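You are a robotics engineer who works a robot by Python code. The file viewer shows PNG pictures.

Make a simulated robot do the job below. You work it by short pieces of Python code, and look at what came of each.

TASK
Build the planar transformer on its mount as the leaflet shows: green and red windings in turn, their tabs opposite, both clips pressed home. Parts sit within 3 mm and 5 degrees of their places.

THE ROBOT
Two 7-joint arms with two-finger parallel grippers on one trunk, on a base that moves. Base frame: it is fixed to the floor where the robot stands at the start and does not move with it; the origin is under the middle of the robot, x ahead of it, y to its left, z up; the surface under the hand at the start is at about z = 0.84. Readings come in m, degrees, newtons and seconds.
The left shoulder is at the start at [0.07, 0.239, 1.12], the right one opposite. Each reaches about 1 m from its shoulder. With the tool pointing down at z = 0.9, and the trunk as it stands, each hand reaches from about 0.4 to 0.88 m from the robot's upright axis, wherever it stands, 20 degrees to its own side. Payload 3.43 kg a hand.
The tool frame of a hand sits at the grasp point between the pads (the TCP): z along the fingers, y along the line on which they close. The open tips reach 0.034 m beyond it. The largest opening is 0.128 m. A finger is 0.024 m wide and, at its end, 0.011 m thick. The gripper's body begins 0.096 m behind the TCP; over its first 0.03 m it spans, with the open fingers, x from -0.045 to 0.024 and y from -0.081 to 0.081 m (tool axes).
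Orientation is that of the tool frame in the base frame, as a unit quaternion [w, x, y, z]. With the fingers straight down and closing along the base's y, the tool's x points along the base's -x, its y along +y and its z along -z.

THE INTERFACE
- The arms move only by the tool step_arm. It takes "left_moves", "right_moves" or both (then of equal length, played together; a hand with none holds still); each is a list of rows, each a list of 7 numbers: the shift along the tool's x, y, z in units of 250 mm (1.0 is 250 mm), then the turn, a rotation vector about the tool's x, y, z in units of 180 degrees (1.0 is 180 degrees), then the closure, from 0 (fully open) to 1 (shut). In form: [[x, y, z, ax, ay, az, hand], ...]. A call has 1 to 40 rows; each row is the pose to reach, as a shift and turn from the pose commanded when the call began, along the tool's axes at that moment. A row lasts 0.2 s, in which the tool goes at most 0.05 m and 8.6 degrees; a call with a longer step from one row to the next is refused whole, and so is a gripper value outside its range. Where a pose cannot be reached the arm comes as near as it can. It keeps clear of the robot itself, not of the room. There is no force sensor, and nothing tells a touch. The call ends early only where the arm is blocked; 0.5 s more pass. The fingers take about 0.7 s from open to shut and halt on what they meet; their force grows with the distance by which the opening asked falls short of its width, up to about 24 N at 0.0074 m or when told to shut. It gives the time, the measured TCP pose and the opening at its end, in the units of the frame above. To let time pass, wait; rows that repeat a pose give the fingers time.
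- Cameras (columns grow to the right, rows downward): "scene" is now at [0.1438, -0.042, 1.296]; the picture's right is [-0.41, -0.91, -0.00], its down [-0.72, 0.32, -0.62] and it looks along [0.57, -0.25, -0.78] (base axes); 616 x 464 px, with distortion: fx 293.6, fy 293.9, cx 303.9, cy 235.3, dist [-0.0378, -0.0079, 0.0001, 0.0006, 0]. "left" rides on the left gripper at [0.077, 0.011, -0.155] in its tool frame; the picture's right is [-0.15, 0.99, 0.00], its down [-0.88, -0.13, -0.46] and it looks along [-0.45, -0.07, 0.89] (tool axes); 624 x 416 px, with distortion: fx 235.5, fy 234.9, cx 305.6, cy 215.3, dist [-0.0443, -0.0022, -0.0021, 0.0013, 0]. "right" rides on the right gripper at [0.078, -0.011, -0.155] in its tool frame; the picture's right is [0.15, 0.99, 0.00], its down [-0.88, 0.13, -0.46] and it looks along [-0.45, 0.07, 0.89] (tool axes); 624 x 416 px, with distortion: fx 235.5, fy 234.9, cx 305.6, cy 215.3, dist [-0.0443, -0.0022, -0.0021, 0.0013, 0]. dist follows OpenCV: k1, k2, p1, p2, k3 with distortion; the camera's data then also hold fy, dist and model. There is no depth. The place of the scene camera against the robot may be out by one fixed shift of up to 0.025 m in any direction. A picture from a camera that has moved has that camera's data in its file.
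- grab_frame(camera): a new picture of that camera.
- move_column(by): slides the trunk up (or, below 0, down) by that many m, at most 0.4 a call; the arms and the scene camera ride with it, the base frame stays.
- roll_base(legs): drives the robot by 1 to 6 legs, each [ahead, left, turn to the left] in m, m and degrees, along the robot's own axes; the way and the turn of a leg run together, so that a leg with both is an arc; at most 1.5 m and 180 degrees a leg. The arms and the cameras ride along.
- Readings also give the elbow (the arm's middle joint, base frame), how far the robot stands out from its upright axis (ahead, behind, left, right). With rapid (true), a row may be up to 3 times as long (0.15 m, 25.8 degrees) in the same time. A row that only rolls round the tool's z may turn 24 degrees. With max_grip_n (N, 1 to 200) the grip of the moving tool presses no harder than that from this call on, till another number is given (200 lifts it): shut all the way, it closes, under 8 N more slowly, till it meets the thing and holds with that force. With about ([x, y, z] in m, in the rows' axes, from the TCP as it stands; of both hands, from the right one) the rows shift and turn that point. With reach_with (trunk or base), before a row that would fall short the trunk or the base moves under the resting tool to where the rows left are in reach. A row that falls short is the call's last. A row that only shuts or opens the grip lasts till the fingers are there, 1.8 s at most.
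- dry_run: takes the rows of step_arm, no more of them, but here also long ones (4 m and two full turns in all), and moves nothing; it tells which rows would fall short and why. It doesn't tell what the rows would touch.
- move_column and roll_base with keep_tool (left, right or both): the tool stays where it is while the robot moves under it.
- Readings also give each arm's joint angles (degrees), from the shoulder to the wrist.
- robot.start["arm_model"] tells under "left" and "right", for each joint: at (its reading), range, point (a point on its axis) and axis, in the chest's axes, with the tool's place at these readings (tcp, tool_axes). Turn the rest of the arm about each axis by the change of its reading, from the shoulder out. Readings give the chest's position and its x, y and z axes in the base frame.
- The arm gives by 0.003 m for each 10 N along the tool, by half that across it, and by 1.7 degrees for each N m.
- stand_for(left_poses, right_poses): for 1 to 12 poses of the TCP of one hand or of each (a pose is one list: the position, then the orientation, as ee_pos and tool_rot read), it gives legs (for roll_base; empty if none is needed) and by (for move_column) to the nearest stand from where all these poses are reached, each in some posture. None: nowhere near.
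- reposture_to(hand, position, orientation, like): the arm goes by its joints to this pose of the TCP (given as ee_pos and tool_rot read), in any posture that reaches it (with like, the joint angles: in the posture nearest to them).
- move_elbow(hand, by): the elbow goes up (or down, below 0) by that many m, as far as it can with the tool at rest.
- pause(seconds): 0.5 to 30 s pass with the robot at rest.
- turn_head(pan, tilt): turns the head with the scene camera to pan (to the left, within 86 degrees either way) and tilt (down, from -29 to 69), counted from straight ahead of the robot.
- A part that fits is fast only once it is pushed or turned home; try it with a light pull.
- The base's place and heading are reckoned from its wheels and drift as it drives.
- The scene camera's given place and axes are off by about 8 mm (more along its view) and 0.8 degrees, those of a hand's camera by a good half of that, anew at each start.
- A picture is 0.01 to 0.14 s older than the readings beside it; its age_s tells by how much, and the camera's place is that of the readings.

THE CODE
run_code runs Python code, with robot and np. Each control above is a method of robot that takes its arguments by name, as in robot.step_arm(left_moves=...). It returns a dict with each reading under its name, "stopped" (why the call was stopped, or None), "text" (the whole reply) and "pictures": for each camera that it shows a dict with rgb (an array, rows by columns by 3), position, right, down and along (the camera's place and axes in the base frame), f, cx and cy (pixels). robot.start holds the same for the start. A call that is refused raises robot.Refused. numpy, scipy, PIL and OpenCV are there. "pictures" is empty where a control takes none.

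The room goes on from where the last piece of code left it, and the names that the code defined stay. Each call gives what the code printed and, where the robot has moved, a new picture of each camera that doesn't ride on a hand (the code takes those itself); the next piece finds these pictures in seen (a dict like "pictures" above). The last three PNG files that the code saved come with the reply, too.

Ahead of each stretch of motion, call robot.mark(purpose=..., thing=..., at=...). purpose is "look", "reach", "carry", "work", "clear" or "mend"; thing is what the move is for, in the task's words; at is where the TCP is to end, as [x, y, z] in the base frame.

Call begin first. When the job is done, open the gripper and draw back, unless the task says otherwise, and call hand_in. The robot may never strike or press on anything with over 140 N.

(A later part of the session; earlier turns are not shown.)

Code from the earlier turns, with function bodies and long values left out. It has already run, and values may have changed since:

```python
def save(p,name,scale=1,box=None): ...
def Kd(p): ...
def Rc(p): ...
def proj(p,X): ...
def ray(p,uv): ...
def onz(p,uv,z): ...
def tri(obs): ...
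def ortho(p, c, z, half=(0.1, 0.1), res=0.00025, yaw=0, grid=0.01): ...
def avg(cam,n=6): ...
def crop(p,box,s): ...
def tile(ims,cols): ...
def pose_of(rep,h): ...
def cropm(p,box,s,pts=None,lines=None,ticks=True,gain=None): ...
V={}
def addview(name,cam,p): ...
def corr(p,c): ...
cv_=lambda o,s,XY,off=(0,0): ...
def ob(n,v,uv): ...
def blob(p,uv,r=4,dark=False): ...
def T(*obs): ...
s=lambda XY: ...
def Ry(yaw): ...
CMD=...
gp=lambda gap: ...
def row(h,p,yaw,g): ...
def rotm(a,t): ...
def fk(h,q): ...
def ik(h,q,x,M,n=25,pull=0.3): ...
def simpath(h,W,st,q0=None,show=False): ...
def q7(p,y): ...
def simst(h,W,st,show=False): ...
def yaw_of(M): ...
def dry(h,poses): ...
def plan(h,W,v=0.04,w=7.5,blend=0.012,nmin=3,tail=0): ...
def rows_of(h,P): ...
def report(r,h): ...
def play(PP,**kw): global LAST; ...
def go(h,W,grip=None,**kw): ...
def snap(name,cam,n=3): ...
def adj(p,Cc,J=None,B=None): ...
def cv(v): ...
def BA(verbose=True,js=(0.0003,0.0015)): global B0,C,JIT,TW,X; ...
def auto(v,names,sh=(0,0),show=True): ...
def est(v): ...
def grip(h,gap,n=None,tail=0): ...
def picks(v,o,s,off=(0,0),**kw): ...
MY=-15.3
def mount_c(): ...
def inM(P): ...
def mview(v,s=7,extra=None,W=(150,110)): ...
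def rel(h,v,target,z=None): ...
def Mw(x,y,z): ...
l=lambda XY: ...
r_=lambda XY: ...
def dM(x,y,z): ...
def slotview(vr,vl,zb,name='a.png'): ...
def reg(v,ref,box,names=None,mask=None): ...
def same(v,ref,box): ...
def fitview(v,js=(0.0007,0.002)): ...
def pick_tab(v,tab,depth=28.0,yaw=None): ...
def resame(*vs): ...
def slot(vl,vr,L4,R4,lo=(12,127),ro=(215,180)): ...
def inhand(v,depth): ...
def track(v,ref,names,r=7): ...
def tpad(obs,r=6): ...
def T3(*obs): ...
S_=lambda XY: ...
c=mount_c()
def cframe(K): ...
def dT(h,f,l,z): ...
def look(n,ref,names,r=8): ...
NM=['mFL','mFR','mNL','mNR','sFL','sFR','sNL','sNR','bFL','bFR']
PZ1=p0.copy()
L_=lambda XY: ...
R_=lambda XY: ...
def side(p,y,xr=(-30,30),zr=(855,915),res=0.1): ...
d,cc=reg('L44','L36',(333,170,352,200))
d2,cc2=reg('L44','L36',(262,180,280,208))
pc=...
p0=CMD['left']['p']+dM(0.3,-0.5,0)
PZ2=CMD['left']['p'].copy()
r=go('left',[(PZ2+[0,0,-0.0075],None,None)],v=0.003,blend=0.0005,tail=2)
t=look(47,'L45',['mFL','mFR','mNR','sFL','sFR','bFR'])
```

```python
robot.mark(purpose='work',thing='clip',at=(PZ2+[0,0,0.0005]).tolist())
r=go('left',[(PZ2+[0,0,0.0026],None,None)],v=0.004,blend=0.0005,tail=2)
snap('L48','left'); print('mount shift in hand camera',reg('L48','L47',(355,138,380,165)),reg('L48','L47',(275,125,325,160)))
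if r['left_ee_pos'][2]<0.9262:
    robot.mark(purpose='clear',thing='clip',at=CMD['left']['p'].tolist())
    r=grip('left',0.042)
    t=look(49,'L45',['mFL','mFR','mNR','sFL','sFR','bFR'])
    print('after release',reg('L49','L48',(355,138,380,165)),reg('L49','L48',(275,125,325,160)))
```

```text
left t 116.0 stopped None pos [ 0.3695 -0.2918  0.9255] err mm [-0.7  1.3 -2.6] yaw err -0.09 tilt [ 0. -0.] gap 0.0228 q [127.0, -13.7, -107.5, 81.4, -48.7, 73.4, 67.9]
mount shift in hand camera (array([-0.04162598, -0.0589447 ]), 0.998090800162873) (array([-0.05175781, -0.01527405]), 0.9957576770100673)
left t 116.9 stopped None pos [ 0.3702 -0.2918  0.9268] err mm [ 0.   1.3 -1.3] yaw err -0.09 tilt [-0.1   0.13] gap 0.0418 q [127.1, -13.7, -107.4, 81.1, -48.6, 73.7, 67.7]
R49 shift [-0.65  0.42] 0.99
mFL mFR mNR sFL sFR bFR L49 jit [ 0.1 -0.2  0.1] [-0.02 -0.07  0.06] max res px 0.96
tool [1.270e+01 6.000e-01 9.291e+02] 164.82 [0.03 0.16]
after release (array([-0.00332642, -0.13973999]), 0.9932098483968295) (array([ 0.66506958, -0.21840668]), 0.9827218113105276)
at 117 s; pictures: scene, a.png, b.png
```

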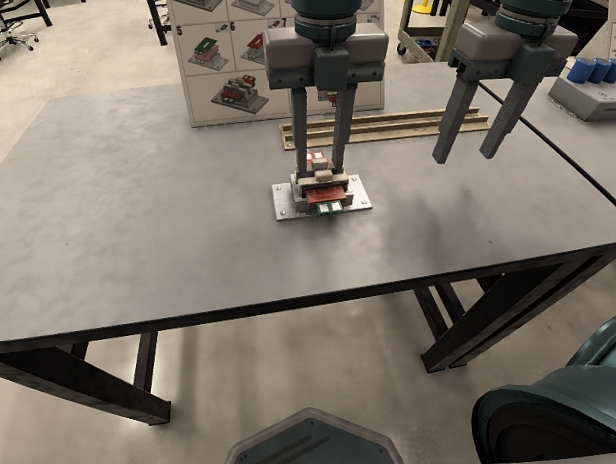

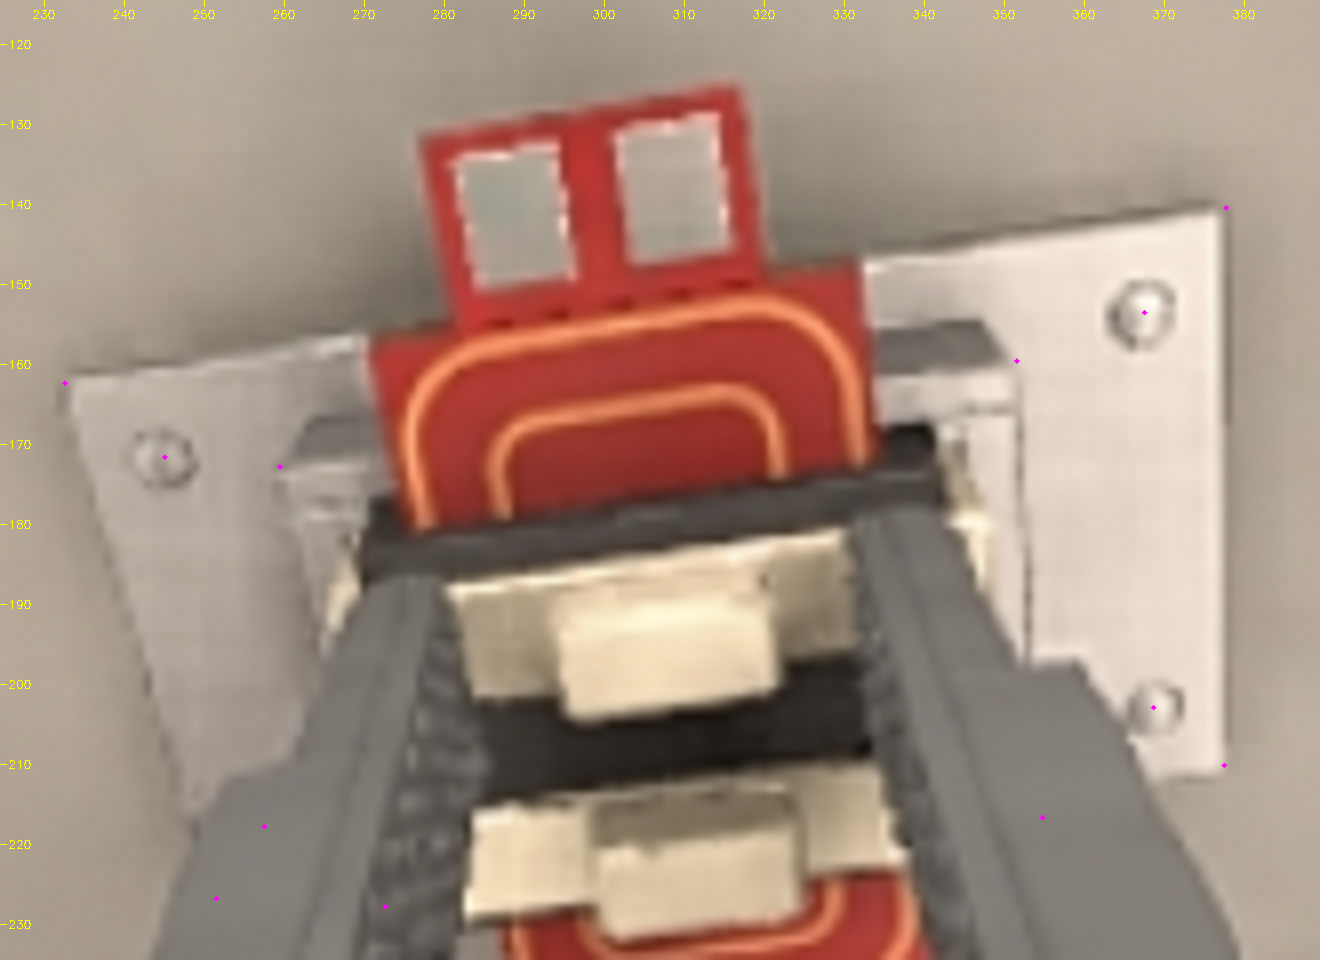

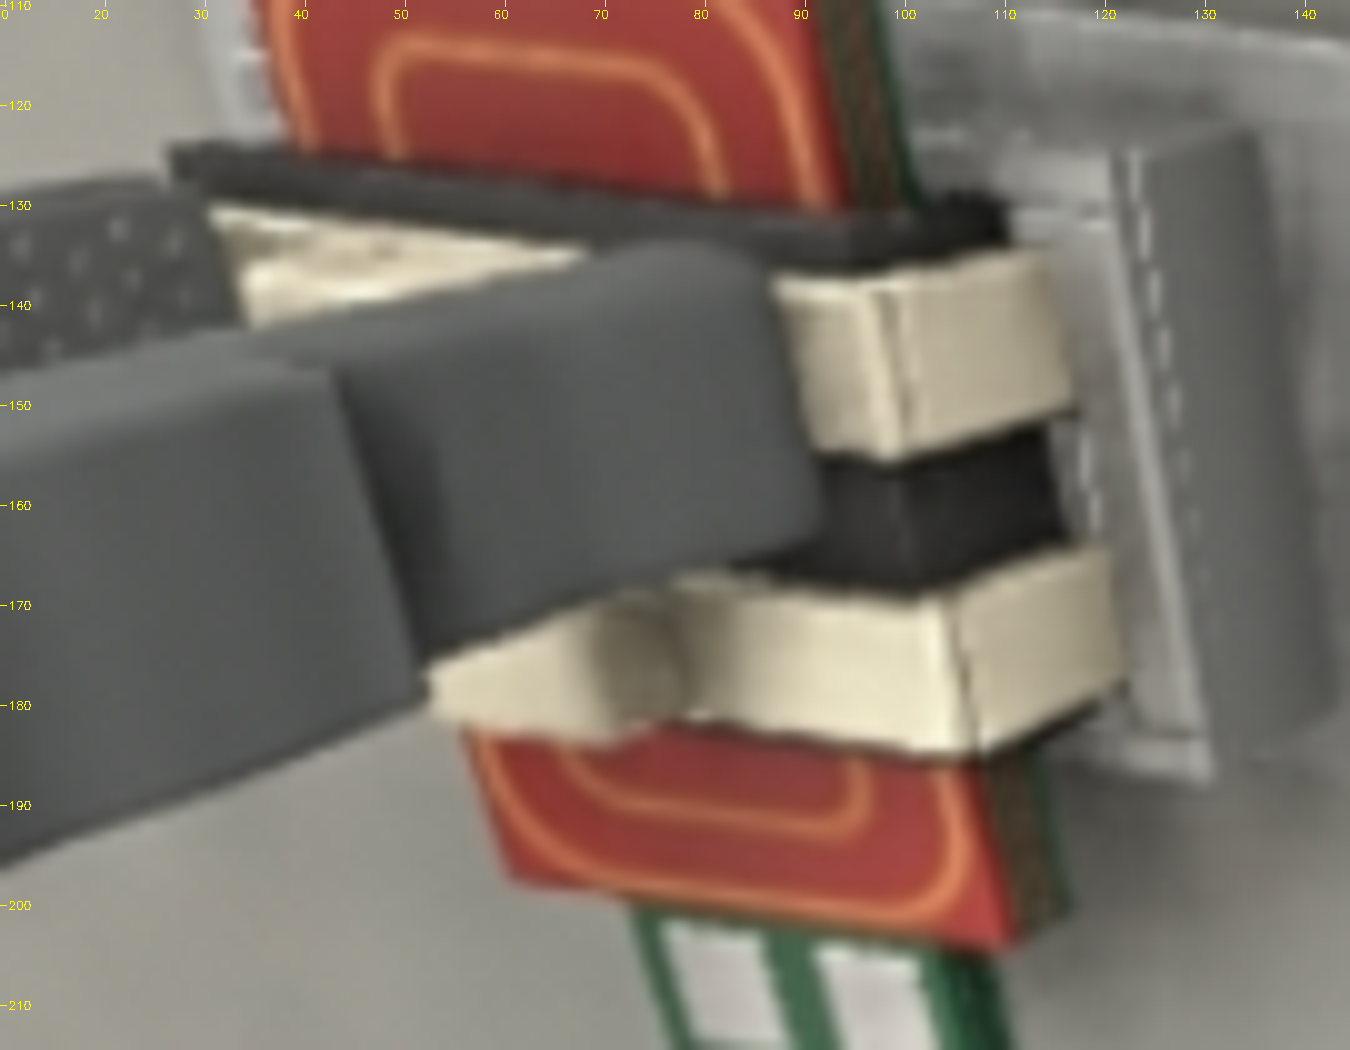

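```python
p0=CMD['left']['p']; park=Mw(0,200,975)
robot.mark(purpose='clear',thing='planar transformer',at=park.tolist())
go('left',[(p0+[0,0,0.04],None,0.07),(park,None,0.128)],v=0.038,blend=0.01)
snap('L50','left');snap('R50','right');snap('S50','scene'); same('R50','R34',(35,72,82,100))
save(mview('L50',7,W=(160,160)),'a.png'); save(cropm(V['R50'],(10,65,185,225),7),'b.png'); save(cropm(V['S50'],(265,140,380,228),11),'c.png')
```

```text
left t 119.1 stopped None pos [ 0.4112 -0.0953  0.9755] err mm [-0.2  0.9  0.5] yaw err -0.2 tilt [-0.1   0.13] gap 0.1278 q [130.7, 11.3, -109.5, 98.7, -51.2, 76.8, 60.4]
R50 shift [-0.63  0.4 ] 0.996
L50 origin [392  59] scale 7
at 119 s; pictures: scene, a.png, b.png, c.png
```

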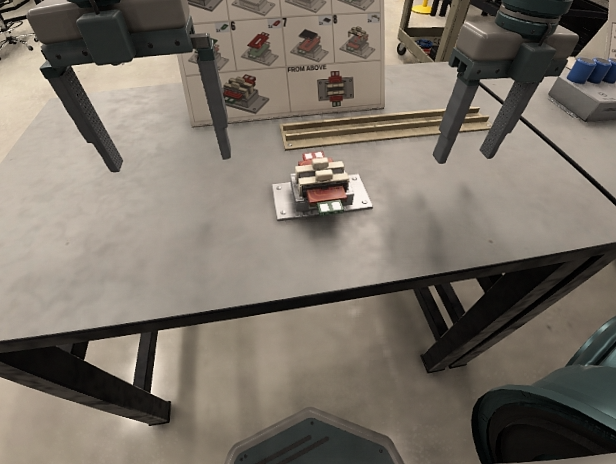

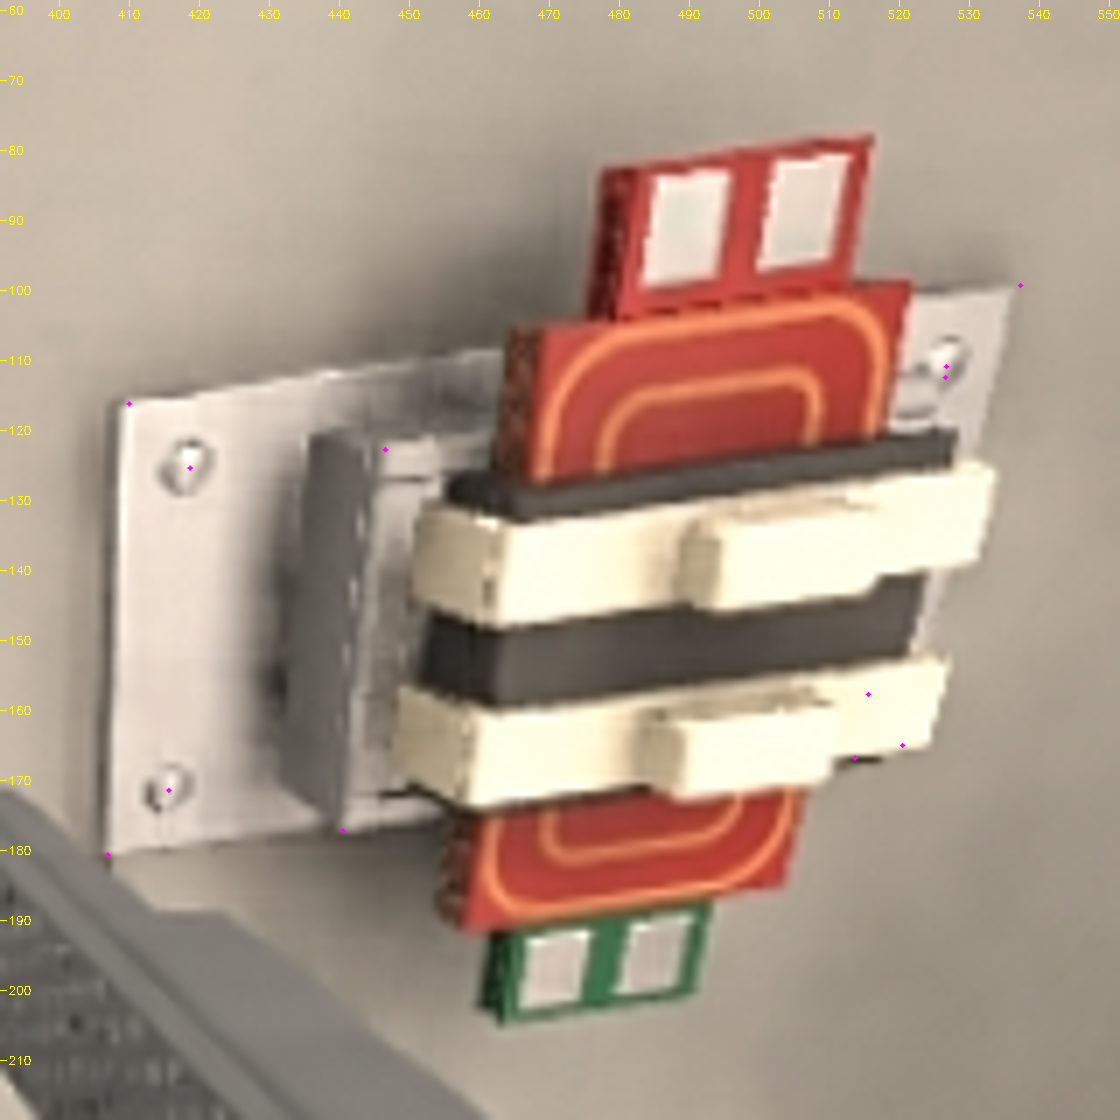

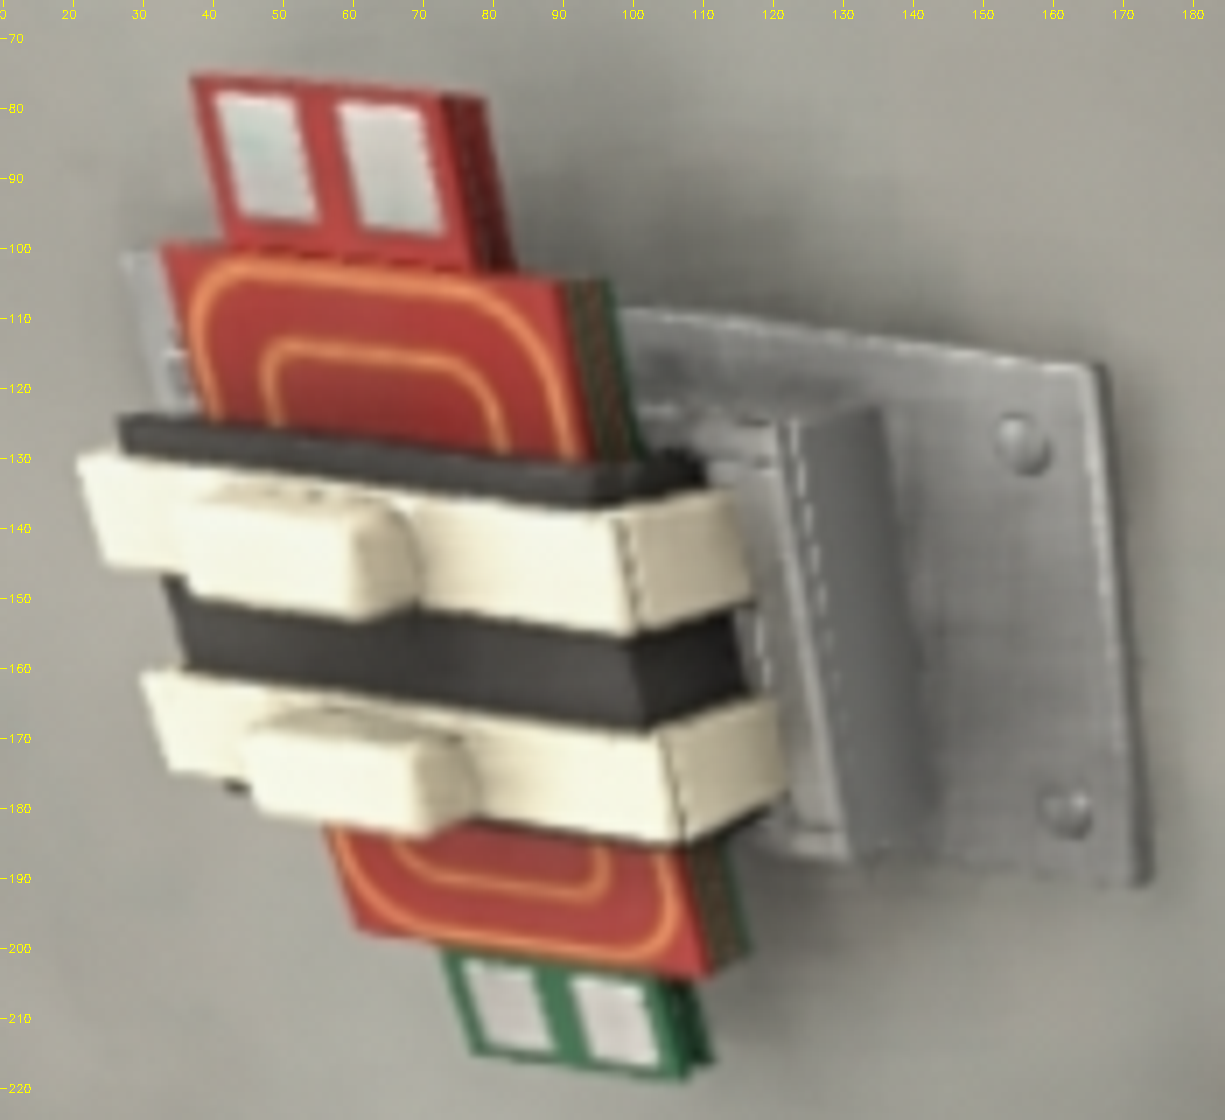

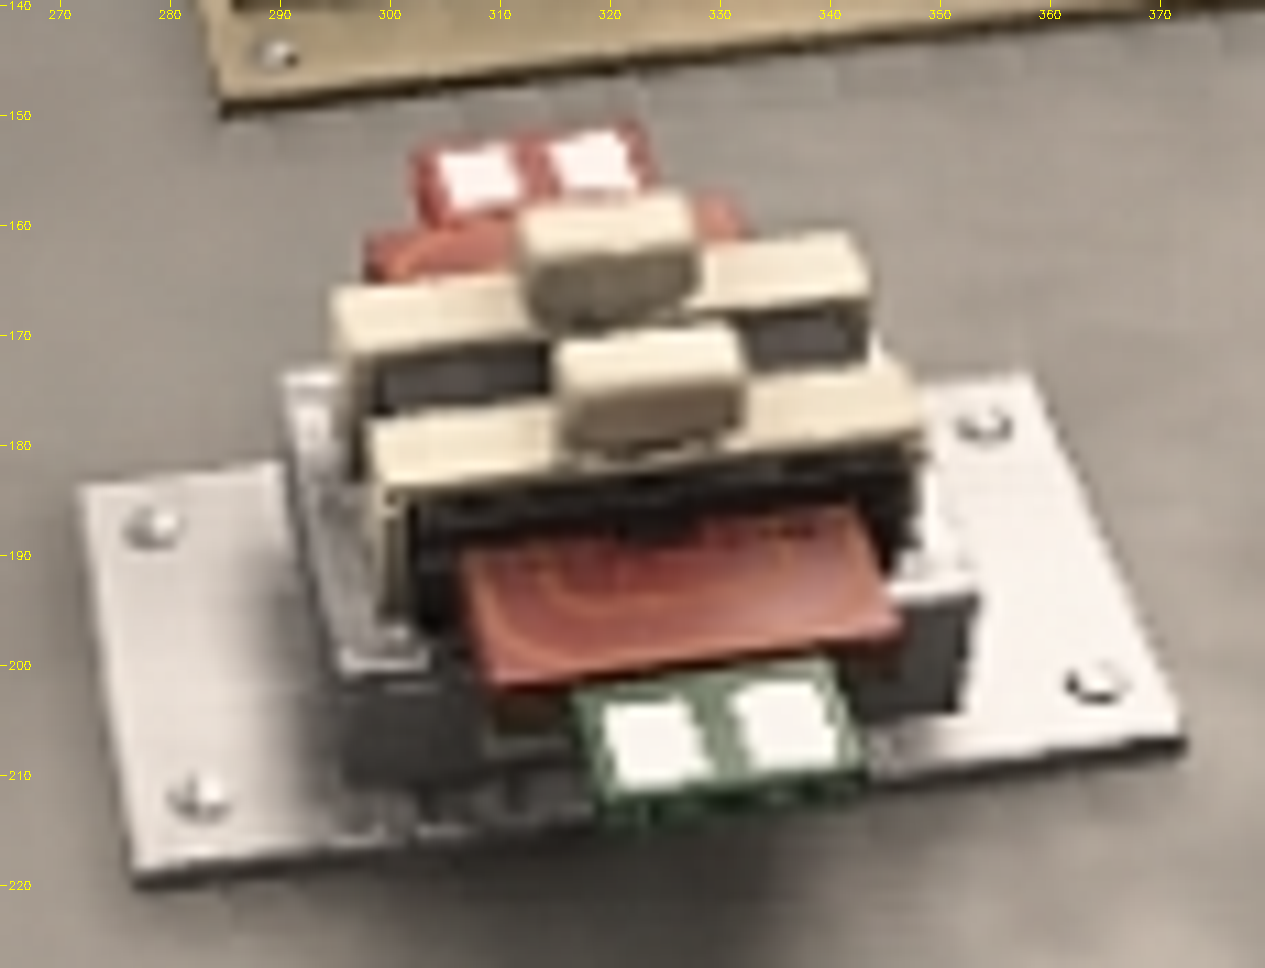

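```python
picks('L50',(392,59),7,mFL=(123,403),mNL=(107,856),mFR=(1014,283),sFL=(185,466),sNL=(166,789),sFR=(942,363),bFL=(381,446),bNL=(340,831))
fitview('L50')
L_=lambda XY:('L50',(392,59),7,XY); R_=lambda XY:('R50',(10,65),7,XY)
print('far clip');a=[T3(L_(l),R_(r_)) for l,r_ in[((506,522),(77,456)),((502,626),(107,568)),((997,468),(612,513)),((977,560),(628,637))]];print(np.mean(a,0))
print('near clip');a=[T3(L_(l),R_(r_)) for l,r_ in[((478,711),(140,673)),((476,808),(170,771)),((949,658),(659,735)),((929,746),(678,844))]];print(np.mean(a,0))
print('top red');a=[T3(L_(l),R_(r_)) for l,r_ in[((543,327),(161,245)),((911,280),(555,283)),((465,932),(357,930)),((785,887),(700,978))]];print(np.mean(a,0))
print('green pads');a=[T3(L_(l),R_(r_)) for l,r_ in[((556,969),(510,1005)),((657,953),(617,1020))]]
print('plate far corners');a=[T3(L_(l),R_(r_)) for l,r_ in[((517,485),(119,418)),((956,430),(592,467))]]
```

```text
L50 jit [-0.2 -0.2  0.1] [-0.08  0.01 -0.07] max res px 0.35
far clip
[ 21.   36.4 888.2] [[0.0, 1.0], [-0.1, -1.1]]
[  6.7  35.6 889.3] [[0.0, 0.5], [-0.0, -0.5]]
[ 20.9 -36.9 887.8] [[0.0, -0.4], [0.0, 0.5]]
[  6.9 -36.8 888.8] [[0.0, 0.6], [0.0, -0.7]]
[ 1.38750e+01 -4.25000e-01  8.88525e+02]
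near clip
[ -6.9  36.5 888.2] [[0.1, 1.0], [0.0, -1.2]]
[-21.   35.5 889.4] [[0.0, 0.1], [0.0, -0.1]]
[ -7.1 -36.9 887.7] [[-0.0, -0.3], [-0.0, 0.4]]
[-21.3 -37.  888.4] [[0.0, 0.2], [0.0, -0.2]]
[-1.40750e+01 -4.75000e-01  8.88425e+02]
top red
[ 45.8  28.2 877.4] [[-0.0, 0.7], [-0.1, -0.8]]
[ 46.3 -26.3 877.3] [[-0.0, 0.3], [-0.0, -0.4]]
[-47.8  26.7 877.9] [[0.0, 0.1], [0.0, -0.1]]
[-47.1 -27.1 878.5] [[0.0, 0.0], [0.0, -0.0]]
[-7.00000e-01  3.75000e-01  8.77775e+02]
green pads
[-58.5   7.9 875.2] [[0.0, 0.0], [0.0, -0.0]]
[-58.   -9.4 875.5] [[0.0, 0.1], [0.0, -0.1]]
plate far corners
[ 25.3  33.1 884.2] [[0.0, 0.8], [-0.1, -1.0]]
[ 25.8 -32.5 884.1] [[-0.0, 0.1], [-0.0, -0.1]]
at 119 s; pictures: none, as the robot has not moved
```

Request:
hand_in()

```text
Handed in.
```

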